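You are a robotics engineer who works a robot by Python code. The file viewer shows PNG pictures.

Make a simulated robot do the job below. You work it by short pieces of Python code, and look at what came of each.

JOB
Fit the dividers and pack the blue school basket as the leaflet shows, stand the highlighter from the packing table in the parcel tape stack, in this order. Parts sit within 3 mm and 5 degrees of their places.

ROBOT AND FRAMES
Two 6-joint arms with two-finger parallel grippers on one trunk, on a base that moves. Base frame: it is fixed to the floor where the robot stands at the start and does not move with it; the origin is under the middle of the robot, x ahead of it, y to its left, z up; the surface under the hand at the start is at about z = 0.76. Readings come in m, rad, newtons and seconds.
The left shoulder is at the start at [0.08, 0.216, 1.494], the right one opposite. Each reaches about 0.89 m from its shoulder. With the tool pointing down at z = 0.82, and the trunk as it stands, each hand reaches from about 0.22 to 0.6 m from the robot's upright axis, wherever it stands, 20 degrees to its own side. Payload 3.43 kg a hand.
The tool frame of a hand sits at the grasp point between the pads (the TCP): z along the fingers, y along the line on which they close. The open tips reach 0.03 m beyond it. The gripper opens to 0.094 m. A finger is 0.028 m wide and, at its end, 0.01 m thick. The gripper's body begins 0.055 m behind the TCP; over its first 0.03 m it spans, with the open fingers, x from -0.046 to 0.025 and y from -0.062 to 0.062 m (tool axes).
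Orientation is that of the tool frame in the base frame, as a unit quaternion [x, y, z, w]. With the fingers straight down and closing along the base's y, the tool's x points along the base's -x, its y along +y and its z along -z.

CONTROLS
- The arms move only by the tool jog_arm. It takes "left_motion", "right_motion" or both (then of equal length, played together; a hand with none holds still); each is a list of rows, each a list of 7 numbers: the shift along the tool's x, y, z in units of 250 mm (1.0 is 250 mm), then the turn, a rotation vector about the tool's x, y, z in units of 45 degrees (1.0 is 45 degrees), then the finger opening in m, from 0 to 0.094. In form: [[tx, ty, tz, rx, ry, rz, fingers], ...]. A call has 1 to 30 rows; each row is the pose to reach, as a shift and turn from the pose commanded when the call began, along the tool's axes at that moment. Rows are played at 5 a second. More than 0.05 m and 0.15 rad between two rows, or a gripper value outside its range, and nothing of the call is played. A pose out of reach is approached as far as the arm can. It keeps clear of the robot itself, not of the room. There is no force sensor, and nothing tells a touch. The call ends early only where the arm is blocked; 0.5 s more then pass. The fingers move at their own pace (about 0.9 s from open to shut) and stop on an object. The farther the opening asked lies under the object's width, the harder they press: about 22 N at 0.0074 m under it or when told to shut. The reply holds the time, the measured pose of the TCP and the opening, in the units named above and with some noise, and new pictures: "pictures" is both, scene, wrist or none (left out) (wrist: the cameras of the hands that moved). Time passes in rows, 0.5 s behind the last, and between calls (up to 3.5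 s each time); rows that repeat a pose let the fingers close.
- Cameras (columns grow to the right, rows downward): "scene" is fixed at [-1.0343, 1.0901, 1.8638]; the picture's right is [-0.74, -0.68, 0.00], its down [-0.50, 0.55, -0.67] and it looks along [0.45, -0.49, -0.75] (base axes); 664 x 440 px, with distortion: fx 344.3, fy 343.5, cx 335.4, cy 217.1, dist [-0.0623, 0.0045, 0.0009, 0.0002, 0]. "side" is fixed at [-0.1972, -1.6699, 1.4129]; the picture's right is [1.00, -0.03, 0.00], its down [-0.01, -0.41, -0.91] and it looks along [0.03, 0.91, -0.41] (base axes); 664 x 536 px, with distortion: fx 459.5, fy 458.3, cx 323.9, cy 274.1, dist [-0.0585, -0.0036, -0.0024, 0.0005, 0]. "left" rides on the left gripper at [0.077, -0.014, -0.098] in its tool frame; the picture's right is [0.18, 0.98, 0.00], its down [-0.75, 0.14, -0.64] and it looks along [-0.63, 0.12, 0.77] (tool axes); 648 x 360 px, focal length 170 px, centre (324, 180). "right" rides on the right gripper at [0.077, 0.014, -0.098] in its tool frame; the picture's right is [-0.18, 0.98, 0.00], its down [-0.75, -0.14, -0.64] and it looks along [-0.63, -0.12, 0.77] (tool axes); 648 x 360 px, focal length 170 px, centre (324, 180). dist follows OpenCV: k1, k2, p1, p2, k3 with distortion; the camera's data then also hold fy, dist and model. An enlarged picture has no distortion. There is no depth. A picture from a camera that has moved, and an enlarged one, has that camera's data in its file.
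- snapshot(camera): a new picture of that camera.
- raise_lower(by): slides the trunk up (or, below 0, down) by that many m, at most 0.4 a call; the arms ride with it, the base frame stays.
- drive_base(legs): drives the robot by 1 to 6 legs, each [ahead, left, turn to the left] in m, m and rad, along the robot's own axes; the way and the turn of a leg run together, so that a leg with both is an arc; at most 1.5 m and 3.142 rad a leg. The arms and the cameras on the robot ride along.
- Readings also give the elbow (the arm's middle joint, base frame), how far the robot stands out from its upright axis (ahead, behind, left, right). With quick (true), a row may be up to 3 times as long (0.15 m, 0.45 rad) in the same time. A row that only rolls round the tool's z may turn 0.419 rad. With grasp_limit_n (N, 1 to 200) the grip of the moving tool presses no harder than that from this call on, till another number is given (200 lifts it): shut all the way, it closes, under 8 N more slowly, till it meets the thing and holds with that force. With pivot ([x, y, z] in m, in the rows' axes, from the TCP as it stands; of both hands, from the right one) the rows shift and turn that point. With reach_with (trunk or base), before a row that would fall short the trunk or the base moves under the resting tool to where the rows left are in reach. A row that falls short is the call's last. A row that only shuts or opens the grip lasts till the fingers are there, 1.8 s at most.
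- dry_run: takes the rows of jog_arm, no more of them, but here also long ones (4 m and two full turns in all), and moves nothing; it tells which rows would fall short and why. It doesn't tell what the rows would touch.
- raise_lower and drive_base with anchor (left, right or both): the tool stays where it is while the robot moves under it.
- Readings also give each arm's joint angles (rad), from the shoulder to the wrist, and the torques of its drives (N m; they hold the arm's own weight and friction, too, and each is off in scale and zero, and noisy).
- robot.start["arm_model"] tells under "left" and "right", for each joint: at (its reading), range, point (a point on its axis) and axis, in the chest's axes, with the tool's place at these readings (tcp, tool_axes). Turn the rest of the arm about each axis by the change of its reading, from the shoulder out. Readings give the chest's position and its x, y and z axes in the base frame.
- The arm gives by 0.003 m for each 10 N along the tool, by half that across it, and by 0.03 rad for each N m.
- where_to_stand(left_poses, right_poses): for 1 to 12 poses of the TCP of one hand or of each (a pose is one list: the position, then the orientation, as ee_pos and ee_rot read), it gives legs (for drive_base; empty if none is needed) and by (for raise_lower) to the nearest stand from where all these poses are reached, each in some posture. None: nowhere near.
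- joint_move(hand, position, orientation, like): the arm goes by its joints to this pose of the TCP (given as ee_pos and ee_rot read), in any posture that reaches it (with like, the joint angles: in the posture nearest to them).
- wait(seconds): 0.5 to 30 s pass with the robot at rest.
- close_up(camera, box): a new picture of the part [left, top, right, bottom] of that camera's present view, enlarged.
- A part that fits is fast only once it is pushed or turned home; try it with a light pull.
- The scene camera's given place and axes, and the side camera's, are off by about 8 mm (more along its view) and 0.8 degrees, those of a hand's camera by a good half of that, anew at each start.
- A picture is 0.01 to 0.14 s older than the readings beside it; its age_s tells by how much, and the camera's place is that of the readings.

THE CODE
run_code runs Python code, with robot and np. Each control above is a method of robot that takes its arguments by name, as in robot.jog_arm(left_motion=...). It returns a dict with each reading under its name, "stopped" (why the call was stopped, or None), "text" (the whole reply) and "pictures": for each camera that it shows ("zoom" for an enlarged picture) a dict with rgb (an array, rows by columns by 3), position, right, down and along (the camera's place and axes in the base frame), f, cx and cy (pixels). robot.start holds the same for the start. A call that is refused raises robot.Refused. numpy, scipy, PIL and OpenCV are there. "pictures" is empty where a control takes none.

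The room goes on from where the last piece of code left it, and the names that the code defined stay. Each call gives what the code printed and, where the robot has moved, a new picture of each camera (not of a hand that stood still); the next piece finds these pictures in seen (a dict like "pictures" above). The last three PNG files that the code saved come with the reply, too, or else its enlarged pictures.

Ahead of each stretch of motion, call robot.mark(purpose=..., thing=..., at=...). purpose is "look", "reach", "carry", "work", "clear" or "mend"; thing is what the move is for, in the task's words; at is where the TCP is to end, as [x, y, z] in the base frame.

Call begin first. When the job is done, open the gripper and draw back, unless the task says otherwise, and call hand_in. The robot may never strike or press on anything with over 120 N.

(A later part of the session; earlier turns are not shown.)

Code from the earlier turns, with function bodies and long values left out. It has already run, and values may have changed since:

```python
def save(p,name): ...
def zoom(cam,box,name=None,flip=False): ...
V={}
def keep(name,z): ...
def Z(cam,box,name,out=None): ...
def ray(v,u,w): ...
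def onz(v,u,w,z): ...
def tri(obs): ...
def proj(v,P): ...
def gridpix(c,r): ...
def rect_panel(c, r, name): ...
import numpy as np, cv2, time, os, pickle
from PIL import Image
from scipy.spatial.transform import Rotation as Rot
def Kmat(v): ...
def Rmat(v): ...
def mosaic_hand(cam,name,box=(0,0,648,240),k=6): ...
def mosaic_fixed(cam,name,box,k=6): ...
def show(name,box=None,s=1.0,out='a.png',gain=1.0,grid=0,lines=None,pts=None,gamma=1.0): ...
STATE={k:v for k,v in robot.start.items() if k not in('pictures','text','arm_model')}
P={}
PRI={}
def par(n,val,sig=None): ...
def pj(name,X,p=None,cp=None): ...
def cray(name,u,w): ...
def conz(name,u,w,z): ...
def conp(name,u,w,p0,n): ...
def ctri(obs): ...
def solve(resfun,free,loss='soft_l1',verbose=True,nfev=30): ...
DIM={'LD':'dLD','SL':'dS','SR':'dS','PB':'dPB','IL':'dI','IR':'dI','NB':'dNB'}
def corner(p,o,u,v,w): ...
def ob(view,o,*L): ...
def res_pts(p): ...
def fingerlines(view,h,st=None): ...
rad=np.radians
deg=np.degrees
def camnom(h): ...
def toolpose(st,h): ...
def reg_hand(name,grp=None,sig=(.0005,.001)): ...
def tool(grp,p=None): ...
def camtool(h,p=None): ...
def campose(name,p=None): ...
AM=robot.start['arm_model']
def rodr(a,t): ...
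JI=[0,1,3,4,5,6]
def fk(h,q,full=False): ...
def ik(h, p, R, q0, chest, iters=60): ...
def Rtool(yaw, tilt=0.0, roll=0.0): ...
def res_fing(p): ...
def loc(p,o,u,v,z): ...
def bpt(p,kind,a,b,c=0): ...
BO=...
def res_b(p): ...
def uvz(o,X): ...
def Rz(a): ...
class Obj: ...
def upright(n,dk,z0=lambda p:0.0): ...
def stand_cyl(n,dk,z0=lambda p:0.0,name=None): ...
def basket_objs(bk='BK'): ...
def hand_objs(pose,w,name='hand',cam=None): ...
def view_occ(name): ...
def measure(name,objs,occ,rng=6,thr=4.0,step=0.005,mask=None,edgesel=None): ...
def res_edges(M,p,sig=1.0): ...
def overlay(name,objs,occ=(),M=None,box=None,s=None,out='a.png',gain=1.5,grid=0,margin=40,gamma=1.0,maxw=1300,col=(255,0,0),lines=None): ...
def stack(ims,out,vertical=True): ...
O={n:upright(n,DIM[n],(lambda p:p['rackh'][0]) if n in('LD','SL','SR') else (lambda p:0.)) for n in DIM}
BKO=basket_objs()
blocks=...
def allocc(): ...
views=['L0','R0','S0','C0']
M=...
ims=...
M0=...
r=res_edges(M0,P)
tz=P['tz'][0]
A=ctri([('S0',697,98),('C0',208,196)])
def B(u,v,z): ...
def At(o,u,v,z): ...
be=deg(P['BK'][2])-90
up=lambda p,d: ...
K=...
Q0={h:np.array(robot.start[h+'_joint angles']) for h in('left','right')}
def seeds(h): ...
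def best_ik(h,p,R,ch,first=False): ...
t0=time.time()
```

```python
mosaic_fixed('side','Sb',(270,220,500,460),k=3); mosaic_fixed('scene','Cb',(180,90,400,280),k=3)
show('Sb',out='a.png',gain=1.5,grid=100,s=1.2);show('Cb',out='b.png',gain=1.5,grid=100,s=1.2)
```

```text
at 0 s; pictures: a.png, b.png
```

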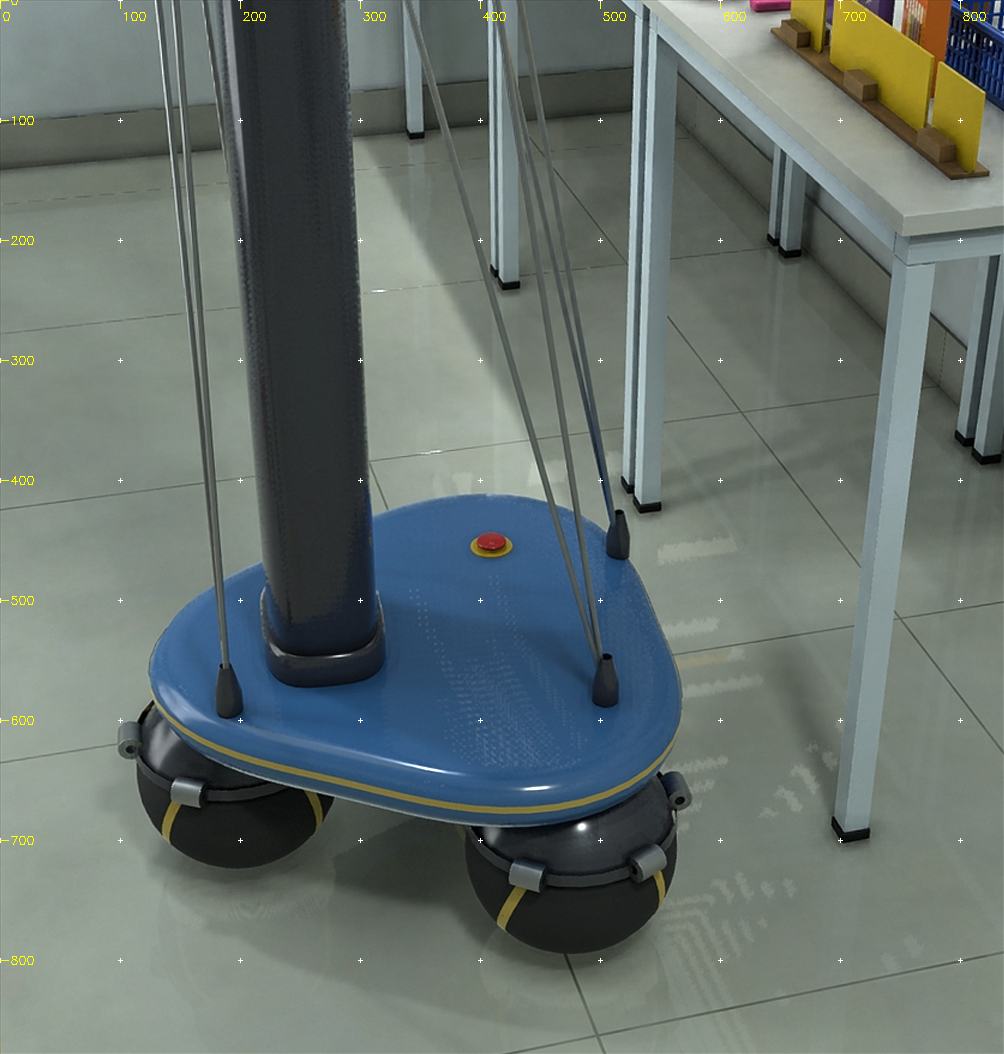

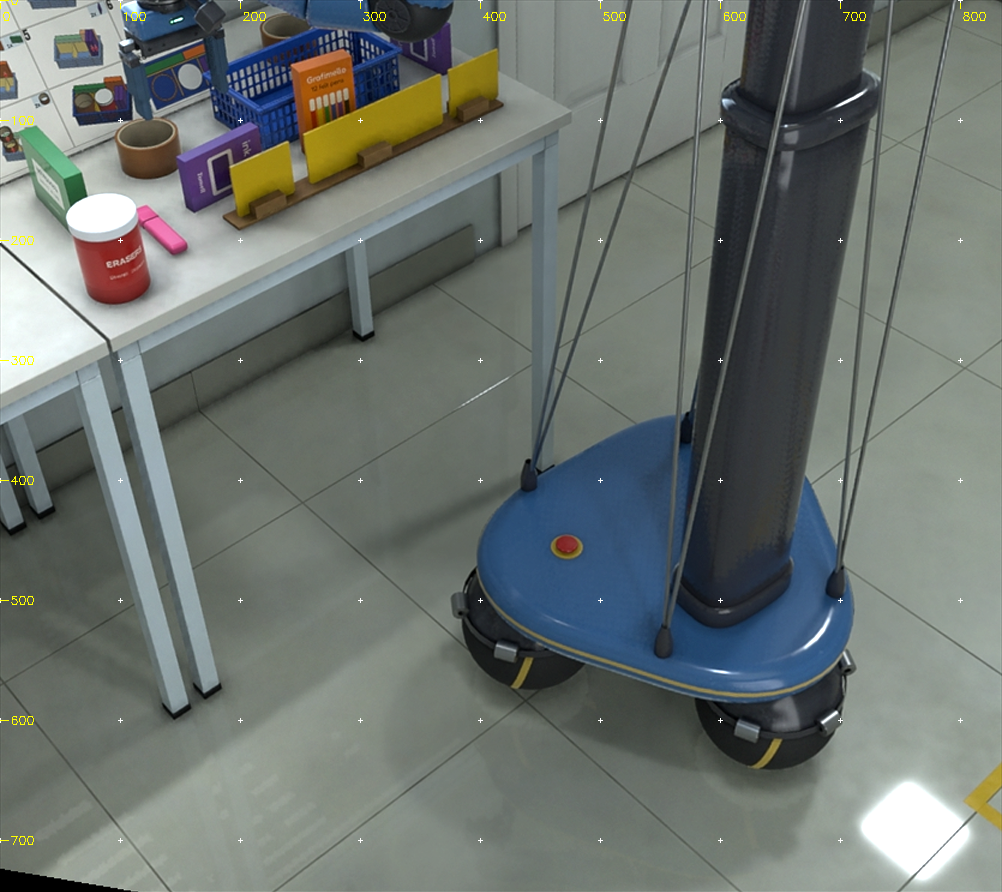

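```python
k=1/1.2
print('leg R',conz('Sb',852*k,836*k,0),'leg L',conz('Sb',648*k,508*k,0),conz('Cb',207*k,690*k,0))
print('anchor FL',ctri([('Sb',618*k,514*k),('Cb',529*k,461*k)]),'anchor FR',ctri([('Sb',606*k,656*k),('Cb',686*k,415*k)]))
print('wheel FR',conz('Sb',571*k,845*k,0.10),conz('Sb',676*k,845*k,0.10),'roller',conz('Sb',690*k,795*k,0.14),'FL',conz('Cb',530*k,620*k,0.10),conz('Cb',452*k,604*k,0.14))
print('shell',conz('Sb',683*k,690*k,0.22))
for y,(u,w) in((0.13,(519,0)),(-0.10,(497,25)),(0.1,(404,0))):
    print('stay',conp('Sb',u*k,w*k,(0,y,0),np.array([0,1,0])))
```

```text
leg R [ 0.4526 -0.1096  0.    ] leg L [0.3909 0.6331 0.    ] [0.3873 0.6406 0.    ]
anchor FL (array([0.2228, 0.1086, 0.3209]), [0.5, 0.5]) anchor FR (array([ 0.1518, -0.1557,  0.3201]), [0.1, 0.1])
wheel FR [ 0.1135 -0.1801  0.1   ] [ 0.2215 -0.1997  0.1   ] roller [ 0.2423 -0.1701  0.14  ] FL [0.1163 0.191  0.1   ] [0.1911 0.2881 0.14  ]
shell [ 0.2506 -0.094   0.22  ]
stay [0.116  0.13   0.8979]
stay [ 0.057  -0.1     0.9451]
stay [0.0015 0.1    0.9124]
at 0 s; pictures: none, as the robot has not moved
```

```python
K=[k if k[0]!='PBg' else ('PBg','right',At('PB',0,0,0.885),Rtool(85.3),0.09) for k in K]
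for ch in[(0.2,0.25,1.493,0.08),(0.2,0.25,1.42,0.08),(0.2,0.25,1.39,0.08)]:
    print(ch)
    for n,h,p,R,l in K:
        if ch[2]<1.45 and n[:2] in('LD','SR','SL','PB','NB'): continue
        o=[]
        for d in(0,l/2,l):
            q,m=best_ik(h,up(p,d),R,ch)
            o.append((round(float(m),2),None if q is None or d==l/2 else np.round(deg(q[JI])).astype(int).tolist()))
        print(' ',n,o)
```

```text
(0.2, 0.25, 1.493, 0.08)
  LDg [(0.6, [-27, -17, 97, 0, -81, 118]), (0.5, None), (0.41, [-27, -18, 110, 0, -91, 118])]
  LDp [(0.68, [-13, 17, 59, 0, -76, -77]), (0.48, None), (0.3, [-13, 14, 84, 0, -98, -77])]
  SRg [(0.6, [19, -19, 100, 0, -81, -109]), (0.43, None), (0.26, [19, -21, 121, 0, -100, -109])]
  SRp [(0.6, [-4, 6, 75, 0, -81, 4]), (0.42, None), (0.25, [-4, 4, 97, 0, -101, 4])]
  SLg [(0.59, [-31, -15, 97, 0, -81, 121]), (0.42, None), (0.24, [-31, -17, 118, 0, -101, 121])]
  SLp [(0.39, [-39, 28, 42, 0, -70, 39]), (0.55, None), (0.36, [-39, 22, 73, 0, -94, 39])]
  PBg [(0.44, [-28, -6, 96, 0, -90, -53]), (0.3, None), (0.16, [-28, -6, 112, 0, -106, -53])]
  PBp [(0.46, [-3, 15, 73, 0, -88, -87]), (0.29, None), (0.12, [-3, 16, 92, 0, -108, -87])]
  NBg [(0.5, [13, 7, 80, 0, -86, -18]), (0.33, None), (0.16, [13, 7, 100, 0, -106, -18])]
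  NBp [(0.24, [-33, 36, 34, 0, -71, -57]), (0.52, None), (0.33, [-33, 30, 66, 0, -96, -57])]
  IRg [(-9.0, None), (-9.0, None), (0.05, [11, 43, 23, -7, -95, -13])]
  IRp [(0.76, [3, -22, 88, 30, -6, -31]), (0.69, None), (0.6, [3, -29, 113, 7, -24, -9])]
  ILg [(0.62, [-31, -1, 80, 0, -79, 124]), (0.49, None), (0.37, [-31, -3, 97, 0, -94, 124])]
  ILp [(-9.0, None), (-9.0, None), (0.36, [-71, 23, 41, 82, 73, 118])]
  JRg [(0.48, [31, -20, 107, 0, -88, -35]), (0.31, None), (0.13, [31, -19, 127, 0, -108, -35])]
  JRp [(0.43, [-43, 31, 45, 0, -76, -2]), (0.46, None), (0.28, [-43, 28, 71, 0, -99, -2])]
  TLg [(0.63, [-10, 16, 56, 0, -72, 5]), (0.48, None), (0.26, [-10, 12, 88, 0, -100, 5])]
  TLp [(0.47, [-34, 23, 47, 0, -70, 34]), (0.57, None), (0.38, [-34, 17, 77, 0, -93, 34])]
  TRg [(-9.0, None), (0.22, None), (0.4, [-2, 34, 58, 0, -92, -83])]
  TRp [(0.54, [-25, 11, 73, 0, -84, 25]), (0.36, None), (0.19, [-25, 10, 94, 0, -104, 25])]
  HLg [(0.41, [1, 17, 45, -2, -92, -4]), (0.22, None), (0.07, [1, 9, 72, -2, -111, -5])]
  HLp [(1.01, [-42, -8, 78, -53, -19, 60]), (0.96, None), (0.77, [-42, -13, 103, -27, -35, 31])]
(0.2, 0.25, 1.42, 0.08)
  IRg [(-9.0, None), (0.13, None), (-0.03, [11, 34, 53, -8, -117, -16])]
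  IRp [(0.68, [3, -27, 105, 10, -18, -11]), (0.54, None), (0.36, [3, -30, 127, 5, -37, -6])]
  ILg [(0.39, [-31, -3, 96, 0, -93, 124]), (0.26, None), (0.14, [-31, -2, 110, 0, -107, 124])]
  ILp [(-9.0, None), (0.5, None), (0.62, [-71, 16, 66, 87, 72, 99])]
  JRg [(0.25, [31, -20, 121, 0, -101, -35]), (0.07, None), (-0.13, [31, -15, 138, 0, -122, -35])]
  JRp [(0.4, [-43, 28, 64, 0, -92, -2]), (0.22, None), (0.07, [-43, 30, 81, 0, -111, -2])]
  TLg [(0.47, [-10, 12, 76, 0, -88, 5]), (0.25, None), (0.04, [-10, 14, 99, 0, -113, 5])]
  TLp [(0.5, [-34, 17, 69, 0, -86, 34]), (0.32, None), (0.15, [-34, 17, 89, 0, -106, 34])]
  TRg [(0.15, [-2, 41, 29, 0, -70, -83]), (0.43, None), (0.18, [-2, 34, 71, 0, -105, -83])]
  TRp [(0.3, [-25, 10, 88, 0, -98, 25]), (0.13, None), (-0.03, [-25, 13, 104, 0, -117, 25])]
  HLg [(0.1, [1, 10, 70, -2, -109, -5]), (-0.04, None), (-0.17, [1, 7, 87, -3, -125, -5])]
  HLp [(0.9, [-42, -12, 96, -32, -29, 37]), (0.71, None), (0.54, [-42, -12, 116, -21, -47, 23])]
(0.2, 0.25, 1.39, 0.08)
  IRg [(0.18, [11, 38, 37, -7, -105, -14]), (0.01, None), (-0.13, [11, 34, 60, 172, 123, 163])]
  IRp [(0.62, [3, -29, 111, 8, -23, -9]), (0.44, None), (0.26, [3, -30, 132, 5, -42, -5])]
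  ILg [(0.29, [-31, -3, 101, 0, -98, 124]), (0.17, None), (0.04, [-31, -1, 114, 0, -113, 124])]
  ILp [(0.29, [-71, 24, 37, 81, 74, 120]), (0.62, None), (0.62, [-71, 15, 73, 89, 71, 92])]
  JRg [(0.15, [31, -20, 126, 0, -106, -35]), (-0.04, None), (-0.25, [31, -12, 141, 0, -129, -35])]
  JRp [(0.3, [-43, 28, 70, 0, -98, -2]), (0.14, None), (-0.01, [-43, 31, 85, 0, -116, -2])]
  TLg [(0.38, [-10, 12, 82, 0, -93, 5]), (0.16, None), (-0.05, [-10, 15, 102, 0, -118, 5])]
  TLp [(0.4, [-34, 17, 75, 0, -92, 34]), (0.23, None), (0.07, [-34, 18, 93, 0, -111, 34])]
  TRg [(0.4, [-2, 36, 43, 0, -79, -83]), (0.33, None), (0.1, [-2, 35, 74, 0, -109, -83])]
  TRp [(0.21, [-25, 10, 93, 0, -103, 25]), (0.04, None), (-0.12, [-25, 15, 107, 0, -122, 25])]
  HLg [(-0.0, [1, 8, 77, -2, -115, -5]), (-0.14, None), (-0.26, [1, 7, 93, -3, -130, -6])]
  HLp [(0.79, [-42, -12, 102, -28, -34, 32]), (0.61, None), (0.46, [-42, -12, 121, -19, -52, 21])]
at 0 s; pictures: none, as the robot has not moved
```

```python
LOG=[]
def upd(r,tag=''):
    global STATE
    STATE={k:v for k,v in r.items() if k not in('pictures','text','arm_model')}
    LOG.append((tag,dict(STATE)))
    return r
robot.mark(purpose='reach',thing='long divider',at=[0.500,0.170,0.845])
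r=upd(robot.drive_base(legs=[[0.21,0.242,0.08]],anchor='left'),'drive')
print(r['text'])
```

```text
t: 7.0
left_ee_pos: [0.4697, 0.4638, 0.9983]
left_ee_rot: [-0.001, 1.0, 0.0, -0.002]
left_width: 0.0939
left_joint angles: [-0.124, -0.408, 0.0, 2.278, 0.0, -1.871, 0.042]
left_joint torques: [-0.73, 1.76, 0.34, 8.06, 0.09, -0.06, 0.1]
left_elbow: [0.1556, 0.4764, 1.1468]
right_ee_pos: [0.6571, 0.327, 1.057]
right_ee_rot: [-0.041, 0.999, 0.0, 0.0]
right_width: 0.0942
right_joint angles: [-0.59, 0.332, 0.0, 1.672, 0.0, -2.004, 0.59]
right_joint torques: [1.11, 16.72, -0.47, 5.5, 0.02, -0.03, 0.02]
right_elbow: [0.42, 0.1366, 1.1655]
trunk travel left (down, up): [-0.825, 0.015]
robot x, y, heading: [0.203, 0.2473, 0.079]
stands out: [0.514, 0.366, 0.34, 0.313]
chest position: [0.2039, 0.2515, 1.4927]
chest axes: [[0.9965, 0.0833, -0.0006], [-0.0833, 0.9965, 0.0], [0.0006, 0.0, 1.0]]
at 7 s; pictures: scene, right, side
```

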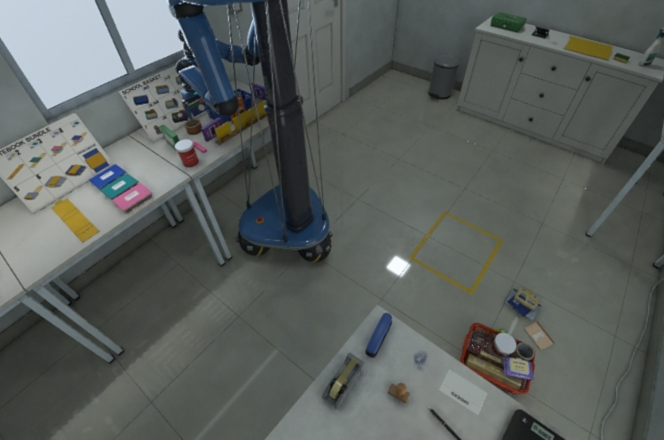

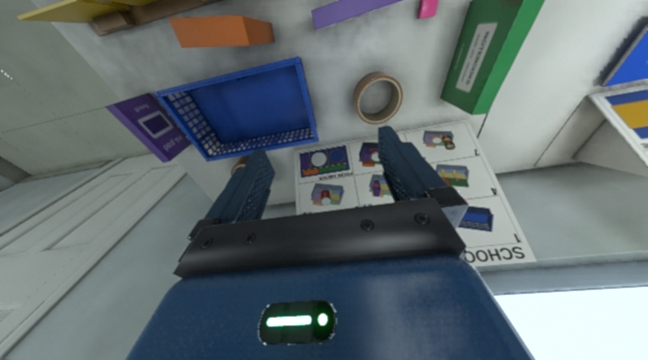

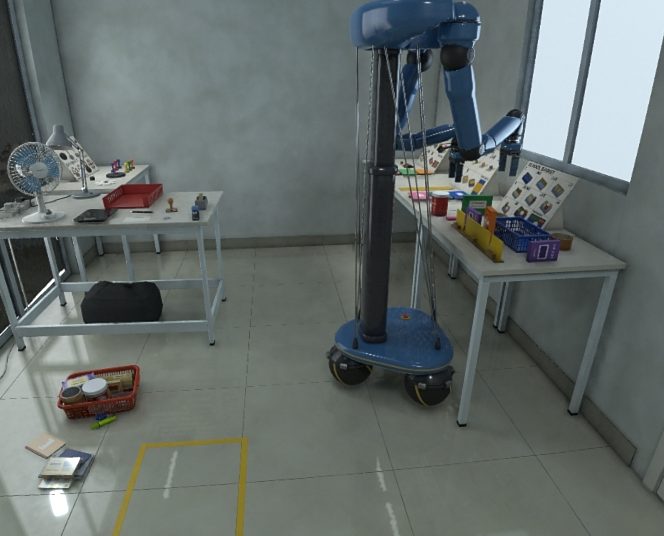

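```python
mosaic_hand('right','R1',(0,0,540,240));reg_hand('R1')
show('R1',(900,300,1950,1000),s=1.3,out='a.png',gain=1.7,gamma=0.85,grid=100)
show('R1',(1760,830,2160,1120),s=3.3,out='b.png',gain=1.7,grid=50)
overlay('R1',list(O.values())+BKO,allocc(),box=(0,0,3240,1100),out='c.png',maxw=1600);
```

```text
R1 cam-vs-ee [1.9 1.5 0.9] [ 1.7  0.8 -0.4]
at 7 s; pictures: a.png, b.png, c.png
```

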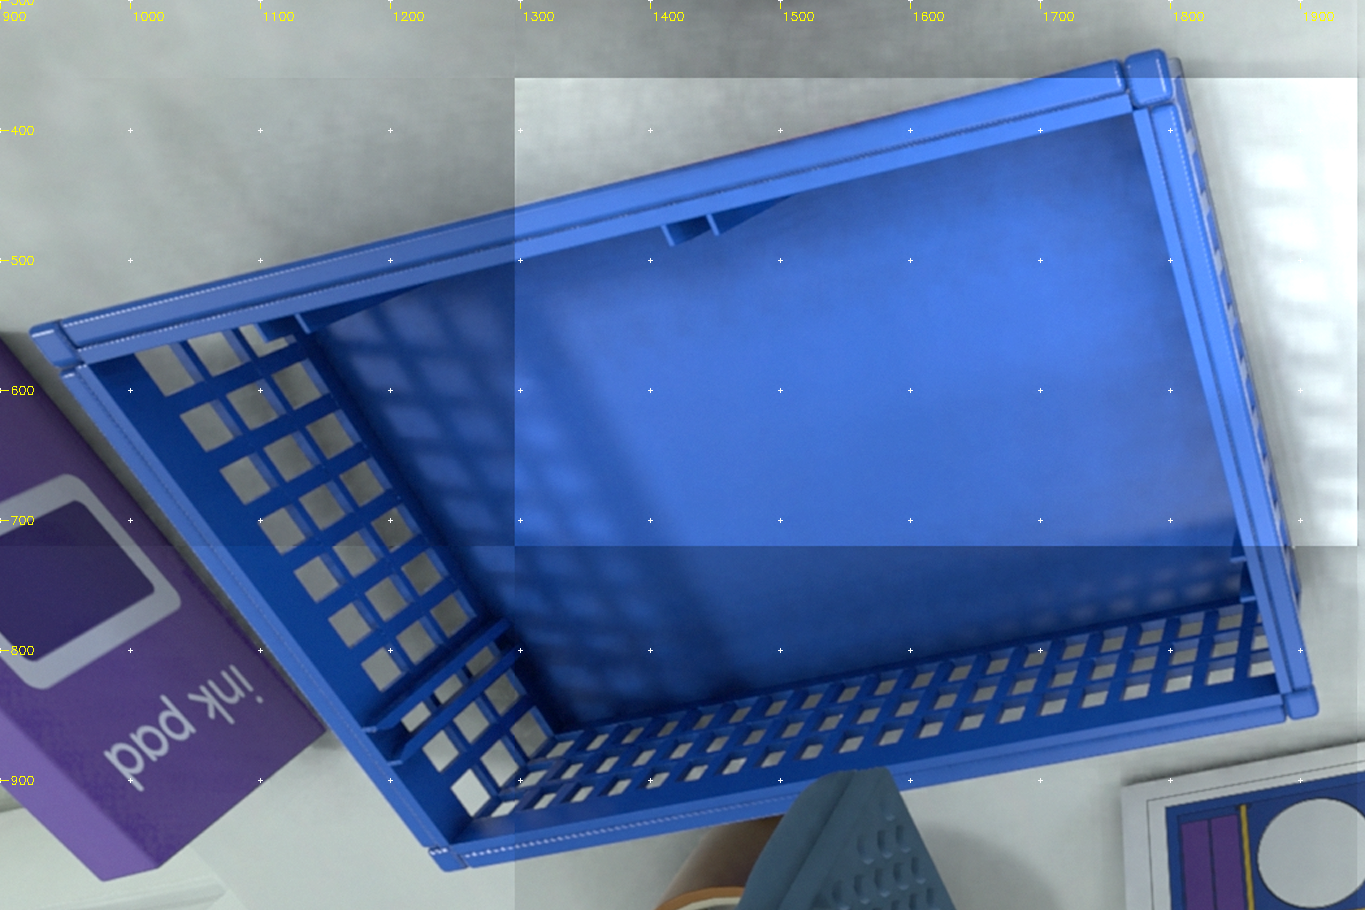

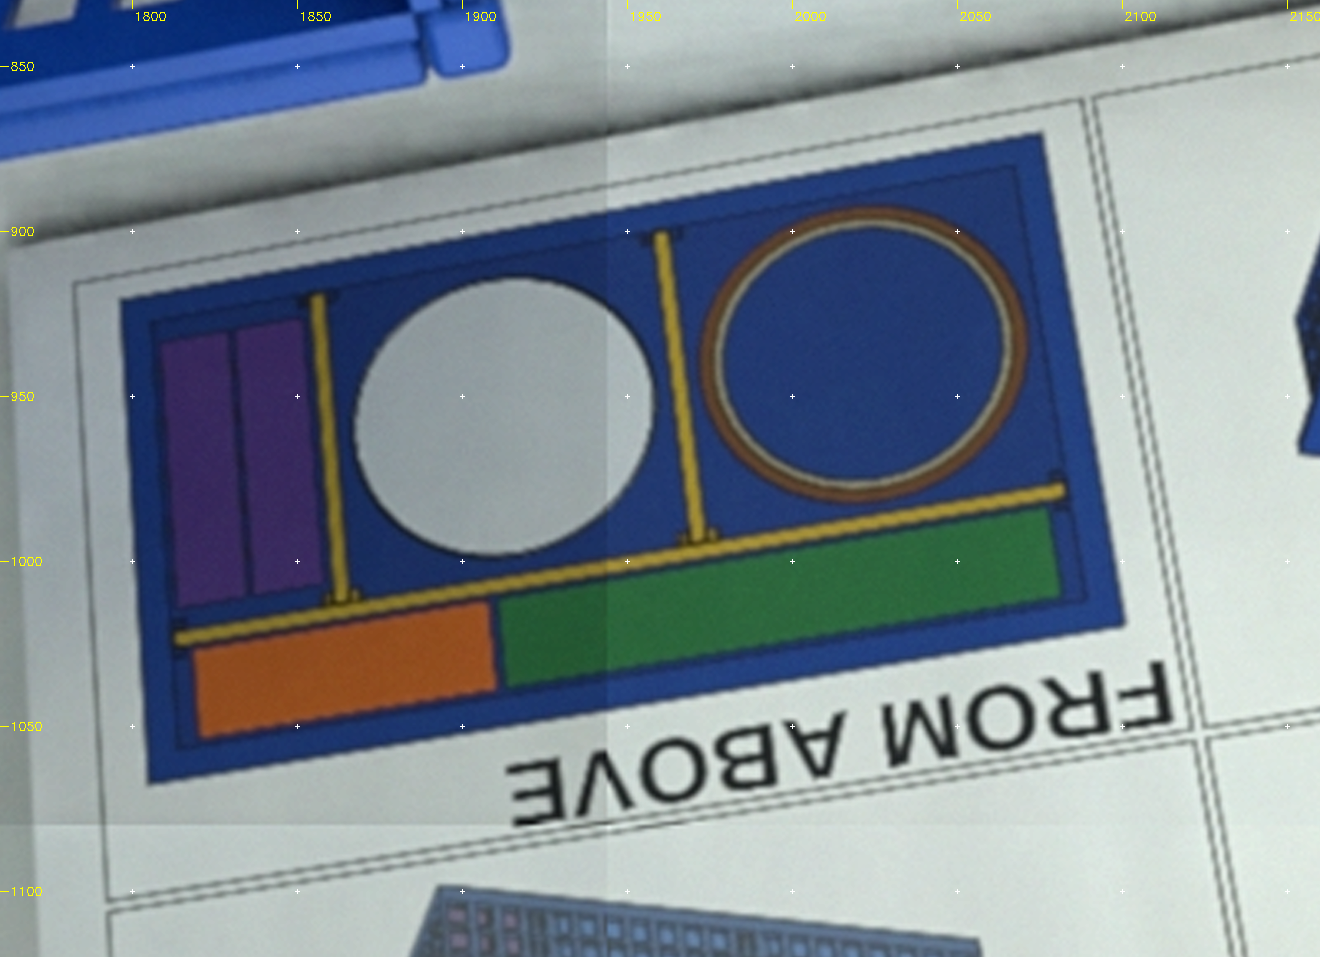

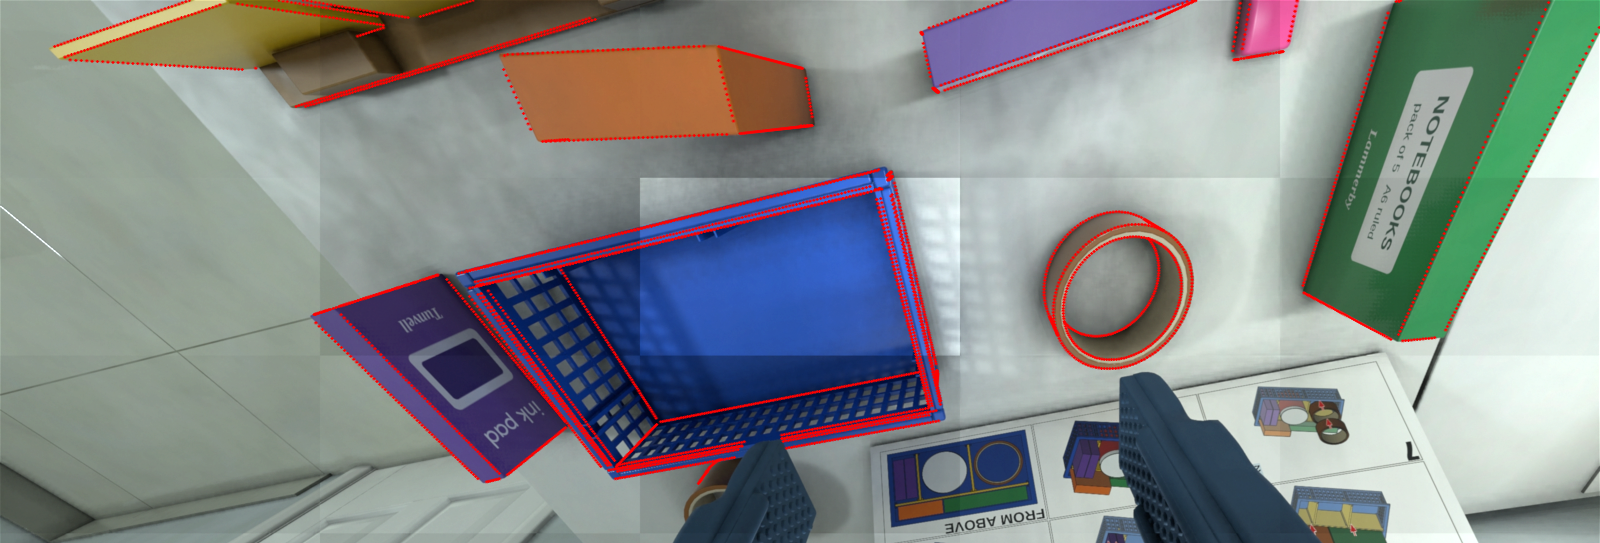

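```python
src=np.array([(150,321),(1016,166),(1085,599),(176,750)])/3.3+(1760,830)
S=5;mg=14
def uv2px(u,v): return ((122.5+mg-u)*S,(v+65+mg)*S)
dst=np.array([uv2px(-122.5,65),uv2px(122.5,65),uv2px(122.5,-65),uv2px(-122.5,-65)])
Hh=cv2.getPerspectiveTransform((src-.5).astype(np.float32),(dst-.5).astype(np.float32))
top=cv2.warpPerspective(V['R1']['rgb'],Hh,(int((245+2*mg)*S),int((130+2*mg)*S)),flags=cv2.INTER_CUBIC)
top=np.clip(top*1.9,0,255).astype(np.uint8)
from scipy.signal import find_peaks
def dark(prof,conv):
    g=cv2.GaussianBlur(prof.max(1).astype(np.float32)[None],(0,0),1.5)[0]
    i,_=find_peaks(-g,prominence=5);return [round(conv(x+.5),1) for x in i]
for v in(-50,16.7,-33.3):
    y=int(uv2px(0,v)[1]);print('v',v,dark(top[y-8:y+8].mean(0),lambda x:122.5+mg-x/S))
for u in(42,-75,-88,-110,-25,74):
    x=int(uv2px(u,0)[0]);print('u',u,dark(top[:,x-8:x+8].mean(1),lambda y:y/S-65-mg))
t2=top.copy()
for u in range(-120,121,20):
    x=int(uv2px(u,0)[0]);cv2.line(t2,(x,0),(x,15),(255,0,0));cv2.putText(t2,str(u),(x+2,25),0,.45,(255,0,0))
for v in range(-60,61,20):
    y=int(uv2px(0,v)[1]);cv2.line(t2,(0,y),(15,y),(255,0,0));cv2.putText(t2,str(v),(2,y-3),0,.45,(255,0,0))
Image.fromarray(t2).save('a.png')
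a=show('R1',(1830,740,1930,860),s=6,out=None,gain=2,gamma=.8,grid=20);b=show('R1',(1160,830,1280,950),s=6,out=None,gain=2.2,gamma=.8,grid=20)
c=show('R1',(1390,445,1490,505),s=6,out=None,gain=1.5,grid=20);d=show('R1',(1070,520,1190,580),s=6,out=None,gain=2,gamma=.8,grid=20)
stack([stack([a,b],None,False),stack([c,d],None,False)],'b.png');
```

```text
v -50 [np.float64(130.6), np.float64(122.6), np.float64(116.6), np.float64(-32.0), np.float64(-116.6), np.float64(-121.6), np.float64(-129.4)]
v 16.7 [np.float64(130.4), np.float64(122.2), np.float64(118.4), np.float64(115.2), np.float64(111.4), np.float64(36.2), np.float64(32.6), np.float64(29.6), np.float64(26.2), np.float64(21.0), np.float64(17.2), np.float64(-68.0), np.float64(-71.8), np.float64(-77.0), np.float64(-99.2), np.float64(-120.8), np.float64(-129.6)]
v -33.3 [np.float64(130.6), np.float64(122.2), np.float64(113.8), np.float64(109.2), np.float64(104.0), np.float64(98.6), np.float64(93.6), np.float64(77.4), np.float64(72.4), np.float64(67.0), np.float64(56.4), np.float64(51.2), np.float64(46.0), np.float64(40.6), np.float64(35.0), np.float64(29.8), np.float64(24.8), np.float64(19.0), np.float64(14.2), np.float64(8.8), np.float64(2.8), np.float64(-2.2), np.float64(-7.4), np.float64(-12.8), np.float64(-18.0), np.float64(-24.2), np.float64(-28.6), np.float64(-39.8), np.float64(-50.4), np.float64(-55.6), np.float64(-61.0), np.float64(-67.0), np.float64(-72.0), np.float64(-77.4), np.float64(-82.8), np.float64(-88.2), np.float64(-94.0), np.float64(-99.4), np.float64(-110.4), np.float64(-115.6), np.float64(-121.4), np.float64(-129.6)]
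u 42 [np.float64(-73.1), np.float64(-63.3), np.float64(-36.3), np.float64(-30.5), np.float64(-13.7), np.float64(-3.7), np.float64(37.3), np.float64(48.1), np.float64(64.7), np.float64(72.5)]
u -75 [np.float64(-72.7), np.float64(-63.7), np.float64(-35.9), np.float64(-30.5), np.float64(-22.5), np.float64(-11.5), np.float64(0.9), np.float64(13.7), np.float64(25.5), np.float64(36.9), np.float64(49.1), np.float64(64.3), np.float64(72.1)]
u -88 [np.float64(-72.7), np.float64(-63.7), np.float64(-35.9), np.float64(-30.5), np.float64(-24.1), np.float64(58.1), np.float64(64.3), np.float64(72.3)]
u -110 [np.float64(-72.7), np.float64(-63.5), np.float64(-35.9), np.float64(-30.3), np.float64(-24.1), np.float64(58.1), np.float64(64.3), np.float64(72.1)]
u -25 [np.float64(-72.9), np.float64(-63.1), np.float64(-36.3), np.float64(-30.5), np.float64(-25.7), np.float64(51.5), np.float64(59.5), np.float64(64.5), np.float64(72.3)]
u 74 [np.float64(-73.1), np.float64(-63.3), np.float64(-36.3), np.float64(-30.5), np.float64(-27.3), np.float64(-24.3), np.float64(-20.5), np.float64(54.1), np.float64(61.1), np.float64(72.5)]
at 7 s; pictures: a.png, b.png
```

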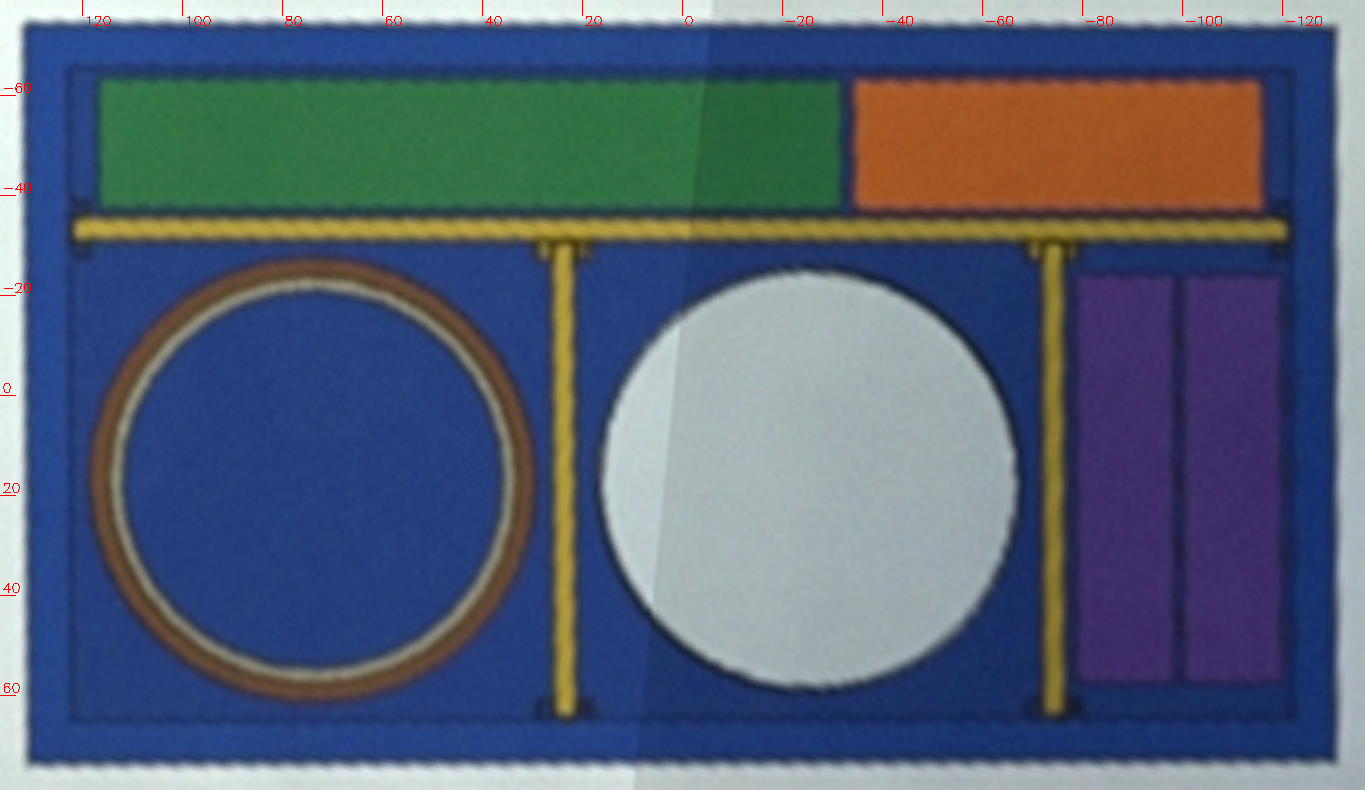

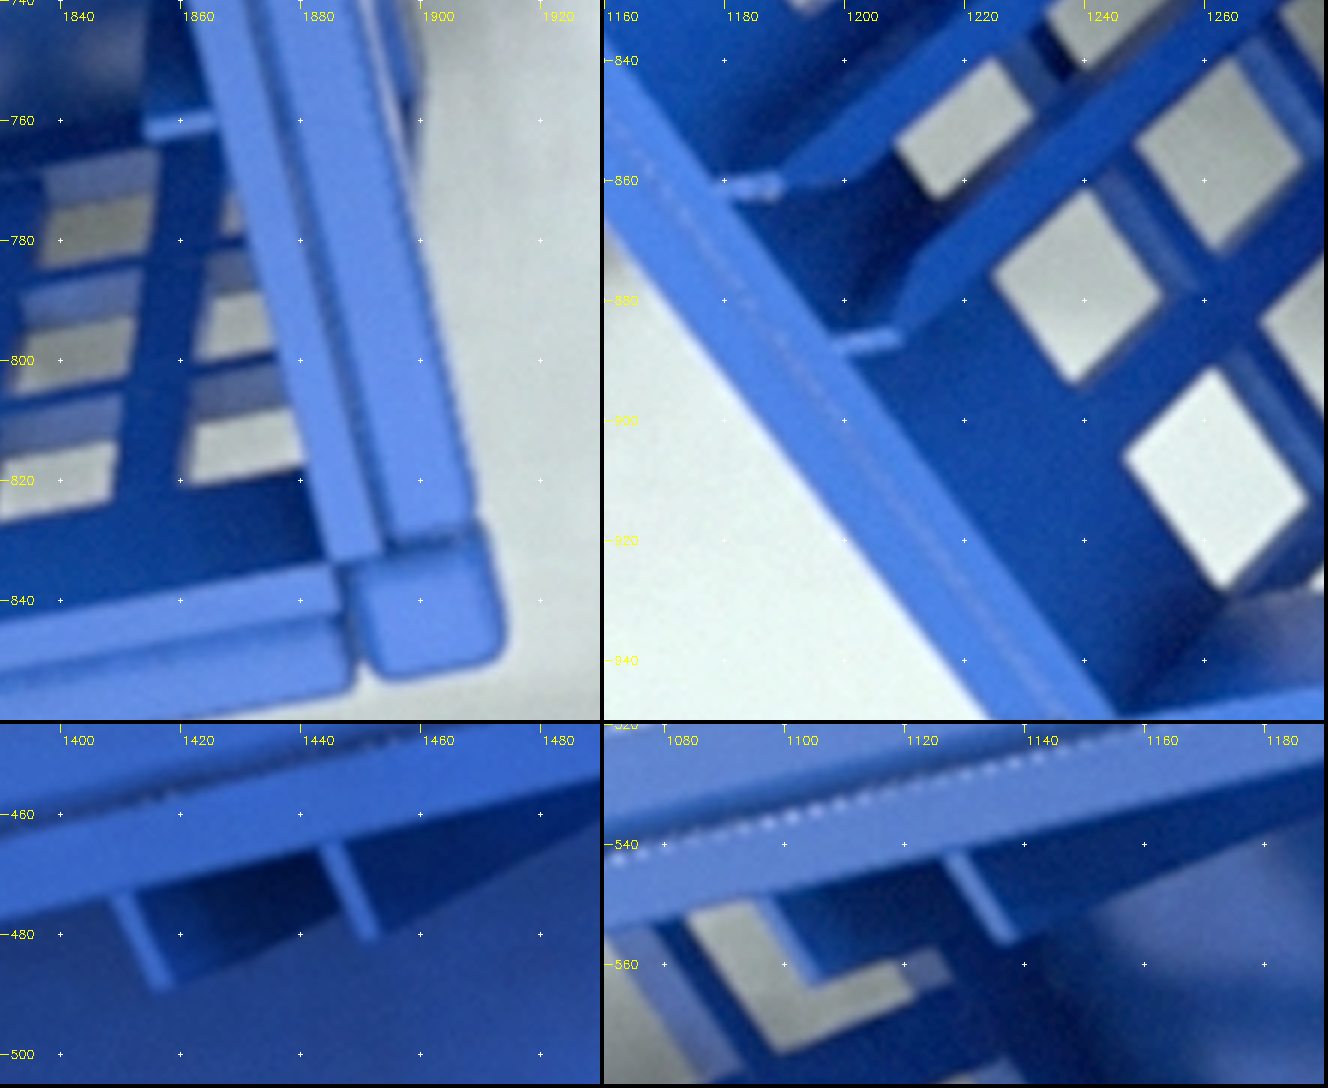

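```python
BO+=[('R1','it',1,1,0,1771.5,386),('R1','it',1,-1,0,1885.3,833.5),('R1','it',-1,-1,0,1245.8,950),('R1','it',-1,1,0,967.7,580),
('R1','ge',1,-1,0,1866,760.2),('R1','ge',1,-1,1,1854,762),('R1','ge',1,1,0,1859.2,728.5),('R1','ge',1,1,1,1847,730.8),
('R1','ge',-1,1,0,1179,861.7),('R1','ge',-1,1,1,1189.5,860.7),('R1','ge',-1,-1,0,1199,888),('R1','ge',-1,-1,1,1209.5,886.2),
('R1','gn',1,-1,0,1409.7,473.3),('R1','gn',1,-1,1,1417,489.3),('R1','gn',1,1,0,1444.7,465),('R1','gn',1,1,1,1452,481),
('R1','gn',0,-1,0,1096.5,548.5),('R1','gn',0,-1,1,1105.5,563.5),('R1','gn',0,1,0,1128.5,541),('R1','gn',0,1,1,1137.5,556.3)]
BO=[o for o in BO if o[:4]!=('C0','ob',-1,1)]
for k in('vw_L0','vw_R0','vw_R1'): PRI[k]=(PRI[k][0],np.array([.0007]*3+[.001]*3))
stat=[O[k] for k in O if k!='HL']
for rng in(8,4):
    M1=measure('R1',stat,allocc(),rng=rng,step=0.008)
    solve(lambda p:res_edges(M1,p,rng/3),['vw_R1'],loss='cauchy',verbose=False)
M1=measure('R1',stat,allocc(),rng=3,step=0.008)
MALL=M0+M1
free=[k for k in P if k not in('HL','dH')]
sd=solve(lambda p:np.r_[res_edges(MALL,p,1.5),res_pts(p)/2,res_fing(p),res_b(p)],free,loss='cauchy',nfev=10)
print(np.abs(res_b(P)).max(),np.median(np.abs(res_edges(M1,P))))
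lib5=r'''
from scipy.interpolate import CubicSpline, PchipInterpolator
from scipy.spatial.transform import RotationSpline, Slerp
def chest(st=None):
    st=st or STATE;a=st['chest axes'][0];return (*st['chest position'],np.arctan2(a[1],a[0]))
def ease(n,a=0.3):
    # trapezoid speed profile, fraction of the way after each of n rows
    t=(np.arange(400)+.5)/400;v=np.minimum(1,np.minimum(t,1-t)/a+0.25);s=np.r_[0,np.cumsum(v)];s/=s[-1]
    return np.interp(np.arange(1,n+1)/n,np.linspace(0,1,401),s)
def dense(W,blend=0.025,n=60):
    # W: list of (pos,R,width); polyline with rounded corners, rotation slerped alongside
    ps=[np.array(W[0][0],float)];qs=[Rot.from_matrix(W[0][1]).as_quat()];ws=[W[0][2]]
    for a,b in zip(W[:-1],W[1:]):
        rv=Rot.from_matrix(a[1].T@b[1]).as_rotvec();L=max(np.linalg.norm(np.array(b[0])-a[0]),np.linalg.norm(rv)*0.15,1e-3);m=max(2,int(L/0.001))
        t=np.arange(1,m+1)/m
        ps+=list(a[0]+t[:,None]*(np.array(b[0])-a[0]));qs+=list((Rot.from_matrix(a[1])*Rot.from_rotvec(t[:,None]*rv)).as_quat());ws+=list(a[2]+t*(b[2]-a[2]))
    ps=np.array(ps);qs=np.array(qs);ws=np.array(ws)
    for i in range(1,len(qs)):
        if qs[i]@qs[i-1]<0: qs[i]*=-1
    k=int(blend/0.001)
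    if k>0 and len(W)>2:
        A=np.c_[ps,qs];Bm=A.copy()
        for i in range(len(A)):
            h=min(k,i,len(A)-1-i);Bm[i]=A[i-h:i+h+1].mean(0)
        ps=Bm[:,:3];qs=Bm[:,3:]
    return ps,Rot.from_quat(qs),ws
def path(W,n=None,v=0.035,w=0.125,blend=0.025,a=0.3):
    ps,Rs,ws=dense(W,blend)
    d=np.maximum(np.linalg.norm(np.diff(ps,axis=0),axis=1)/v,(Rs[:-1].inv()*Rs[1:]).magnitude()/w)+1e-9
    s=np.r_[0,np.cumsum(d)]
    if n is None:
        n=max(1,int(np.ceil(s[-1])))
        while np.diff(np.r_[0,ease(n,a)]).max()*s[-1]>1.12: n+=1
    f=ease(n,a)*s[-1];f[-1]=s[-1]
    sl=Slerp(s,Rs)
    return [(np.array([np.interp(x,s,ps[:,k]) for k in range(3)]),sl(x).as_matrix(),float(np.interp(x,s,ws))) for x in f]
def rows(c,T):
    p0,R0=c[:2]
    return [[*map(float,R0.T@(p-p0)/0.25),*map(float,Rot.from_matrix(R0.T@R).as_rotvec()/(np.pi/4)),float(np.clip(w,0,0.094))] for p,R,w in T]
def check(h,T,ch=None,q=None,quiet=False):
    ch=ch or chest();q=np.array(STATE[h+'_joint angles']) if q is None else q;mm=9;me=0;dq=0;Q=[]
    for p,R,w in T:
        q2,e,m=ik(h,p,R,q,ch);dq=max(dq,np.abs(q2-q).max());q=q2;mm=min(mm,m);me=max(me,e);Q.append(q)
    if not quiet: print(h,len(T),'rows; joint margin %.2f ik err %.4f max step %.2f end'%(mm,me,dq),np.round(deg(q[JI])).astype(int))
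    return Q
def meas(h,st=None):
    st=st or STATE;return toolpose(st,h)
def err(h):
    p,R=meas(h);c=CMD[h];return np.round((p-c[0])*1000,1),np.round(Rot.from_matrix(R@c[1].T).as_rotvec()*1000,1)
def go(left=None,right=None,pictures='none',tag='',**kw):
    Ts={h:list(T) for h,T in(('left',left),('right',right)) if T}
    n=max(len(T) for T in Ts.values())
    for h in Ts: Ts[h]+=[Ts[h][-1]]*(n-len(Ts[h]))
    nc=int(np.ceil(n/30));cuts=np.linspace(0,n,nc+1).astype(int)
    for a,b in zip(cuts[:-1],cuts[1:]):
        args={h+'_motion':rows(CMD[h],T[a:b]) for h,T in Ts.items()}
        r=upd(robot.jog_arm(pictures=pictures,**args,**kw),tag)
        for h,T in Ts.items(): CMD[h]=T[b-1]
        if r['stopped']: print('STOPPED',r['stopped']);print(r['text']);break
    for h in Ts: print(h,'t',r['t'],'pos',r[h+'_ee_pos'],'err',*err(h),'w',r[h+'_width'],'chest z',r['chest position'][2])
    known={'t','trunk travel left (down, up)','robot x, y, heading','stands out','chest position','chest axes'}
    for l in r['text'].split('\n'):
        if not(l.split(':')[0] in known or l.startswith('left_') or l.startswith('right_')): print('>>',l)
    return r
'''
open('lib5.py','w').write(lib5); exec(lib5)
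print(tool('R1'),meas('right'),meas('left'))
```

```text
cam_left [3.9, 0.5, -8.4, -7.2, 5.6, 0.2, -0.0] +- [0.3, 0.4, 0.7, 1.1, 1.4, 1.4, 0.1]
cam_right [2.3, 1.3, 0.3, -3.0, -4.7, 6.9, -0.0] +- [0.3, 0.4, 0.7, 0.8, 1.2, 1.3, 0.1]
cam_side [1.9, 2.7, 11.1, 4.9, 0.0, 4.0, -1.1] +- [3.5, 5.0, 1.8, 0.4, 0.6, 1.5, 2.3]
cam_scene [0.1, -2.1, 3.2, 16.3, -8.1, 3.2, 0.8] +- [4.5, 3.3, 3.0, 0.6, 0.9, 1.6, 2.3]
vw_L0 [-0.3, 0.2, -0.0, 0.2, -0.1, -0.1] +- [0.5, 0.5, 0.5, 1.0, 1.0, 1.0]
vw_R0 [0.4, 0.2, 0.2, 0.1, 0.3, -0.1] +- [0.5, 0.6, 0.4, 0.7, 0.8, 0.7]
tz [760.0] +- [0.8]
rackh [5.5] +- [0.2]
LD [500.3, 168.3, 1648.5] +- [0.5, 0.5, 1.5]
SL [485.2, 361.7, 1648.3] +- [0.5, 0.5, 1.8]
SR [514.5, -15.3, 1649.1] +- [0.7, 0.7, 1.8]
dLD [242.4, 3.6, 79.8] +- [0.5, 0.1, 0.2]
dS [94.2, 3.5, 80.1] +- [0.2, 0.1, 0.2]
PB [563.4, 209.6, 1491.6] +- [0.5, 0.5, 1.8]
dPB [81.3, 25.5, 139.3] +- [0.2, 0.1, 0.3]
IL [554.7, 387.3, 1706.6] +- [0.5, 0.5, 1.7]
IR [693.1, -41.4, 133.8] +- [0.8, 0.8, 2.1]
dI [124.4, 19.5, 81.3] +- [0.2, 0.1, 0.2]
NB [637.4, 589.8, -9.8] +- [0.7, 0.7, 1.9]
dNB [147.5, 25.3, 104.3] +- [0.3, 0.1, 0.2]
RK [499.0, 182.5, 1650.1] +- [0.7, 0.6, 2.5]
dRK [479.4, 39.0] +- [1.2, 0.7]
fing [13.9, 0.8, 30.1, 10.0] +- [0.2, 0.2, 0.4, 0.5]
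BK [684.3, 173.1, 1653.7] +- [0.6, 0.5, 1.6]
dBK [244.3, 129.7, 74.6] +- [0.5, 0.3, 0.2]
wall [2.4] +- [0.3]
floor [3.7] +- [0.5]
gv [-33.2, 5.2, 4.0] +- [0.2, 0.1, 0.1]
gu [-73.8, 24.0] +- [0.2, 0.2]
TL [689.6, 433.1] +- [0.7, 0.6]
TR [843.1, 108.1] +- [0.9, 0.7]
dT [44.2, 47.8, 37.8] +- [0.1, 0.1, 0.1]
JR [449.0, 603.0] +- [0.7, 0.7]
dJ [40.8, 99.3] +- [0.1, 0.3]
dJL [42.3, 13.6] +- [0.1, 0.2]
vw_R1 [-0.1, -0.4, -0.3, -0.1, -0.4, -0.0] +- [0.5, 0.5, 0.4, 0.7, 0.8, 0.7]
2.5204681362230303 0.389889774778496
(array([0.6579, 0.3274, 1.0572]), array([[-0.9967, -0.0817, -0.    ],
       [-0.0817,  0.9967,  0.0007],
       [-0.    ,  0.0007, -1.    ]])) (array([0.6571, 0.327 , 1.057 ]), array([[-0.9966, -0.0819,  0.    ],
       [-0.0819,  0.9966,  0.    ],
       [-0.    ,  0.    , -1.    ]])) (array([0.4697, 0.4638, 0.9983]), array([[-1.   , -0.002, -0.004],
       [-0.002,  1.   , -0.   ],
       [ 0.004,  0.   , -1.   ]]))
at 7 s; pictures: none, as the robot has not moved
```

```python
CMD={'right':(tool('R1')[0],Rtool(deg(np.arctan2(0.0817,0.9967))),0.094),'left':(np.array([0.4692,0.4638,0.9985]),Rtool(0.05),0.094)}
yl=deg(P['LD'][2])
g=At('LD',0.002,0,0.8535);Rg=Rtool(yl-180)
T=path([CMD['right'],(up(g,0.105),Rg,0.026),(g,Rg,0.026)],blend=0.03)
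check('right',T)
print(robot.dry_run(right_motion=rows(CMD['right'],T))['text'])
print(np.array([t[0] for t in T]))
```

```text
right 17 rows; joint margin 0.00 ik err 0.0000 max step 0.13 end [-28 -18 100   0 -83 118]
every row is in reach
[[0.6533 0.3227 1.0543]
 [0.646  0.3155 1.0497]
 [0.6361 0.3056 1.0435]
 [0.6236 0.2932 1.0357]
 [0.6102 0.2798 1.0273]
 [0.5968 0.2665 1.0189]
 [0.5834 0.2532 1.0106]
 [0.57   0.2398 1.0022]
 [0.5566 0.2265 0.9938]
 [0.5432 0.2132 0.9854]
 [0.5298 0.1998 0.9771]
 [0.5164 0.1865 0.9684]
 [0.5031 0.1733 0.9489]
 [0.5001 0.1703 0.9146]
 [0.5001 0.1703 0.8869]
 [0.5001 0.1703 0.8665]
 [0.5001 0.1703 0.8535]]
at 7 s; pictures: scene, side
```

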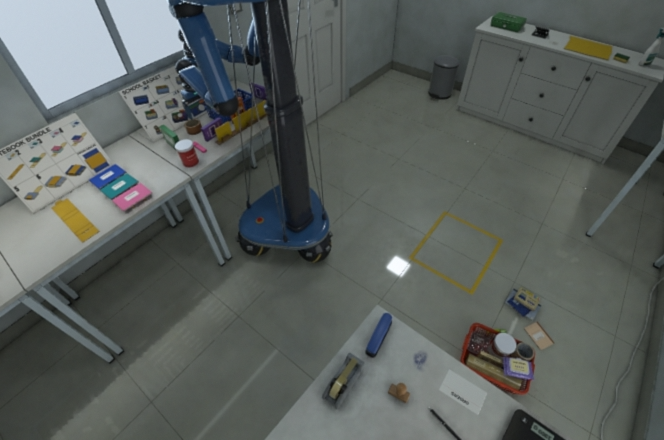

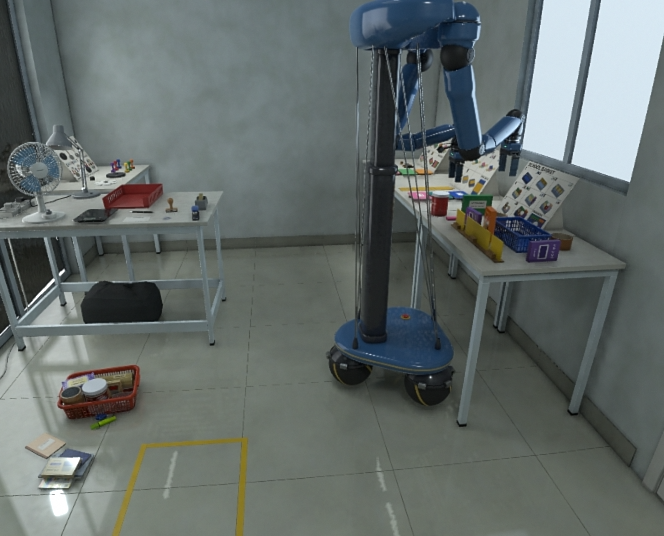

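```python
lib6=r'''
def sdf(o,X):
    c,R=o.posef(P);d=np.array(o.dimf(P),float);l=(X-c)@R
    if o.kind=='box': q=np.abs(l)-d/2
    else:
        r=np.hypot(l[:,0],l[:,1]);a=r-d[0]
        if len(d)>2: a=np.maximum(a,d[2]-r)
        q=np.stack([a,np.abs(l[:,2])-d[1]/2],1)
    return np.linalg.norm(np.maximum(q,0),axis=1)+np.minimum(q.max(1),0)
def surf(o,step=0.004):
    d=np.array(o.dimf(P),float);c,R=o.posef(P);L=[]
    if o.kind=='box':
        g=[np.linspace(-x/2,x/2,max(2,int(x/step)+1)) for x in d]
        for ax in range(3):
            gg=list(g);gg[ax]=g[ax][[0,-1]];L.append(np.stack(np.meshgrid(*gg),-1).reshape(-1,3))
    else:
        t=np.linspace(0,2*np.pi,64,endpoint=False)
        for z in np.linspace(-d[1]/2,d[1]/2,max(2,int(d[1]/step))): L.append(np.stack([d[0]*np.cos(t),d[0]*np.sin(t),0*t+z],1))
    return c+np.vstack(L)@R.T
def fixed_obj(name,kind,d,c,R,edges=True): return Obj(name,kind,lambda p:d,lambda p:(c,R),edges)
_a=np.array([0.762,0.6498,0.762]);_b=np.array([0.9124,0.6642,1.0255]);_c=np.array([0.9463,0.2416,1.0255])
_x=(_b-_c)/np.linalg.norm(_b-_c);_y=(_b-_a);_y-=_x*(_x@_y);_h=np.linalg.norm(_y);_y/=_h
FURN=[fixed_obj('leaflet','box',(0.43,_h,0.004),(_a+_c)/2,np.array([_x,_y,np.cross(_x,_y)]).T,False),
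      fixed_obj('table','box',(0.6,2.0,0.1),np.array([0.425,-0.131,0.71])+Rz(0.085)@np.array([0.3,1.0,0]),Rz(0.085),False)]
def hand_pts(h,w):
    L=hand_objs((np.zeros(3),np.eye(3)),w,cam=h)
    return np.vstack([surf(o,0.004) for o in L[:6]]),np.vstack([surf(o,0.006) for o in L[6:]])
def arm_pts(h,q,ch):
    p,R,pts,axs=fk(h,q,True);Rc=Rz(ch[3]);pts=pts@Rc.T+ch[:3]
    t=np.linspace(0,1,12)[:,None];return np.vstack([pts[1]+t*(pts[2]-pts[1]),pts[2]+t*(pts[4]-pts[2]),pts[4]+t*(pts[5]-pts[4])])
def clear(h,T,held=None,skip=(),ch=None,lim=0.012,sub=3,start=None,other=None):
    # held: (obj points in tool frame). prints the least distances by obstacle
    ch=ch or chest();obs=[o for k,o in O.items() if k not in skip]+BKO+blocks+FURN
    oh='left' if h=='right' else 'right';oc=other or CMD[oh]
    oo=hand_objs(oc[:2],oc[2],name='otherhand',cam=oh)
    oq=ik(oh,oc[0],oc[1],np.array(STATE[oh+'_joint angles']),ch)[0];oa=arm_pts(oh,oq,ch)
    Q=check(h,T,ch);best={};TT=[start or CMD[h]]+list(T)
    def note(k,d,i):
        if d<best.get(k,(9,))[0]: best[k]=(d,i)
    for i in range(1,len(TT)):
        f,b=hand_pts(h,TT[i][2]);rv=Rot.from_matrix(TT[i-1][1].T@TT[i][1]).as_rotvec()
        for s in np.arange(1,sub+1)/sub:
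            p=TT[i-1][0]+s*(TT[i][0]-TT[i-1][0]);R=TT[i-1][1]@Rot.from_rotvec(s*rv).as_matrix()
            for nm,X in(('finger',f),('body',b),('held',held)):
                if X is None: continue
                X=p+X@R.T;cen=X.mean(0);rr=np.linalg.norm(X-cen,axis=1).max()
                for o in obs+oo:
                    l2=lim if o.name!='otherhand' else 0.05
                    if sdf(o,cen[None])[0]>rr+l2: continue
                    d=sdf(o,X).min()
                    if d<l2: note((nm,o.name),d,i-1+s)
                d=np.linalg.norm(X[::9,None]-oa[None],axis=2).min()-0.055
                if d<0.05: note((nm,'otherarm'),d,i)
        A=arm_pts(h,Q[i-1],ch)
        for o in obs+oo:
            d=sdf(o,A).min()-0.055
            if d<0.04: note(('arm',o.name),d,i)
        d=np.linalg.norm(A[:,None]-oa[None],axis=2).min()-0.11
        if d<0.05: note(('arm','otherarm'),d,i)
    print('  ',{k:(round(float(d)*1000,1),round(float(i),1)) for k,(d,i) in best.items()})
def held_pts(o,pose): return (surf(o)-pose[0])@pose[1]
'''
open('lib6.py','w').write(lib6); exec(lib6)
clear('right',T)
```

```text
right 17 rows; joint margin 0.00 ik err 0.0000 max step 0.13 end [-28 -18 100   0 -83 118]
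   {('finger', 'LD'): (11.2, 15.7), ('body', 'PB'): (9.1, 17.0)}
at 7 s; pictures: none, as the robot has not moved
```

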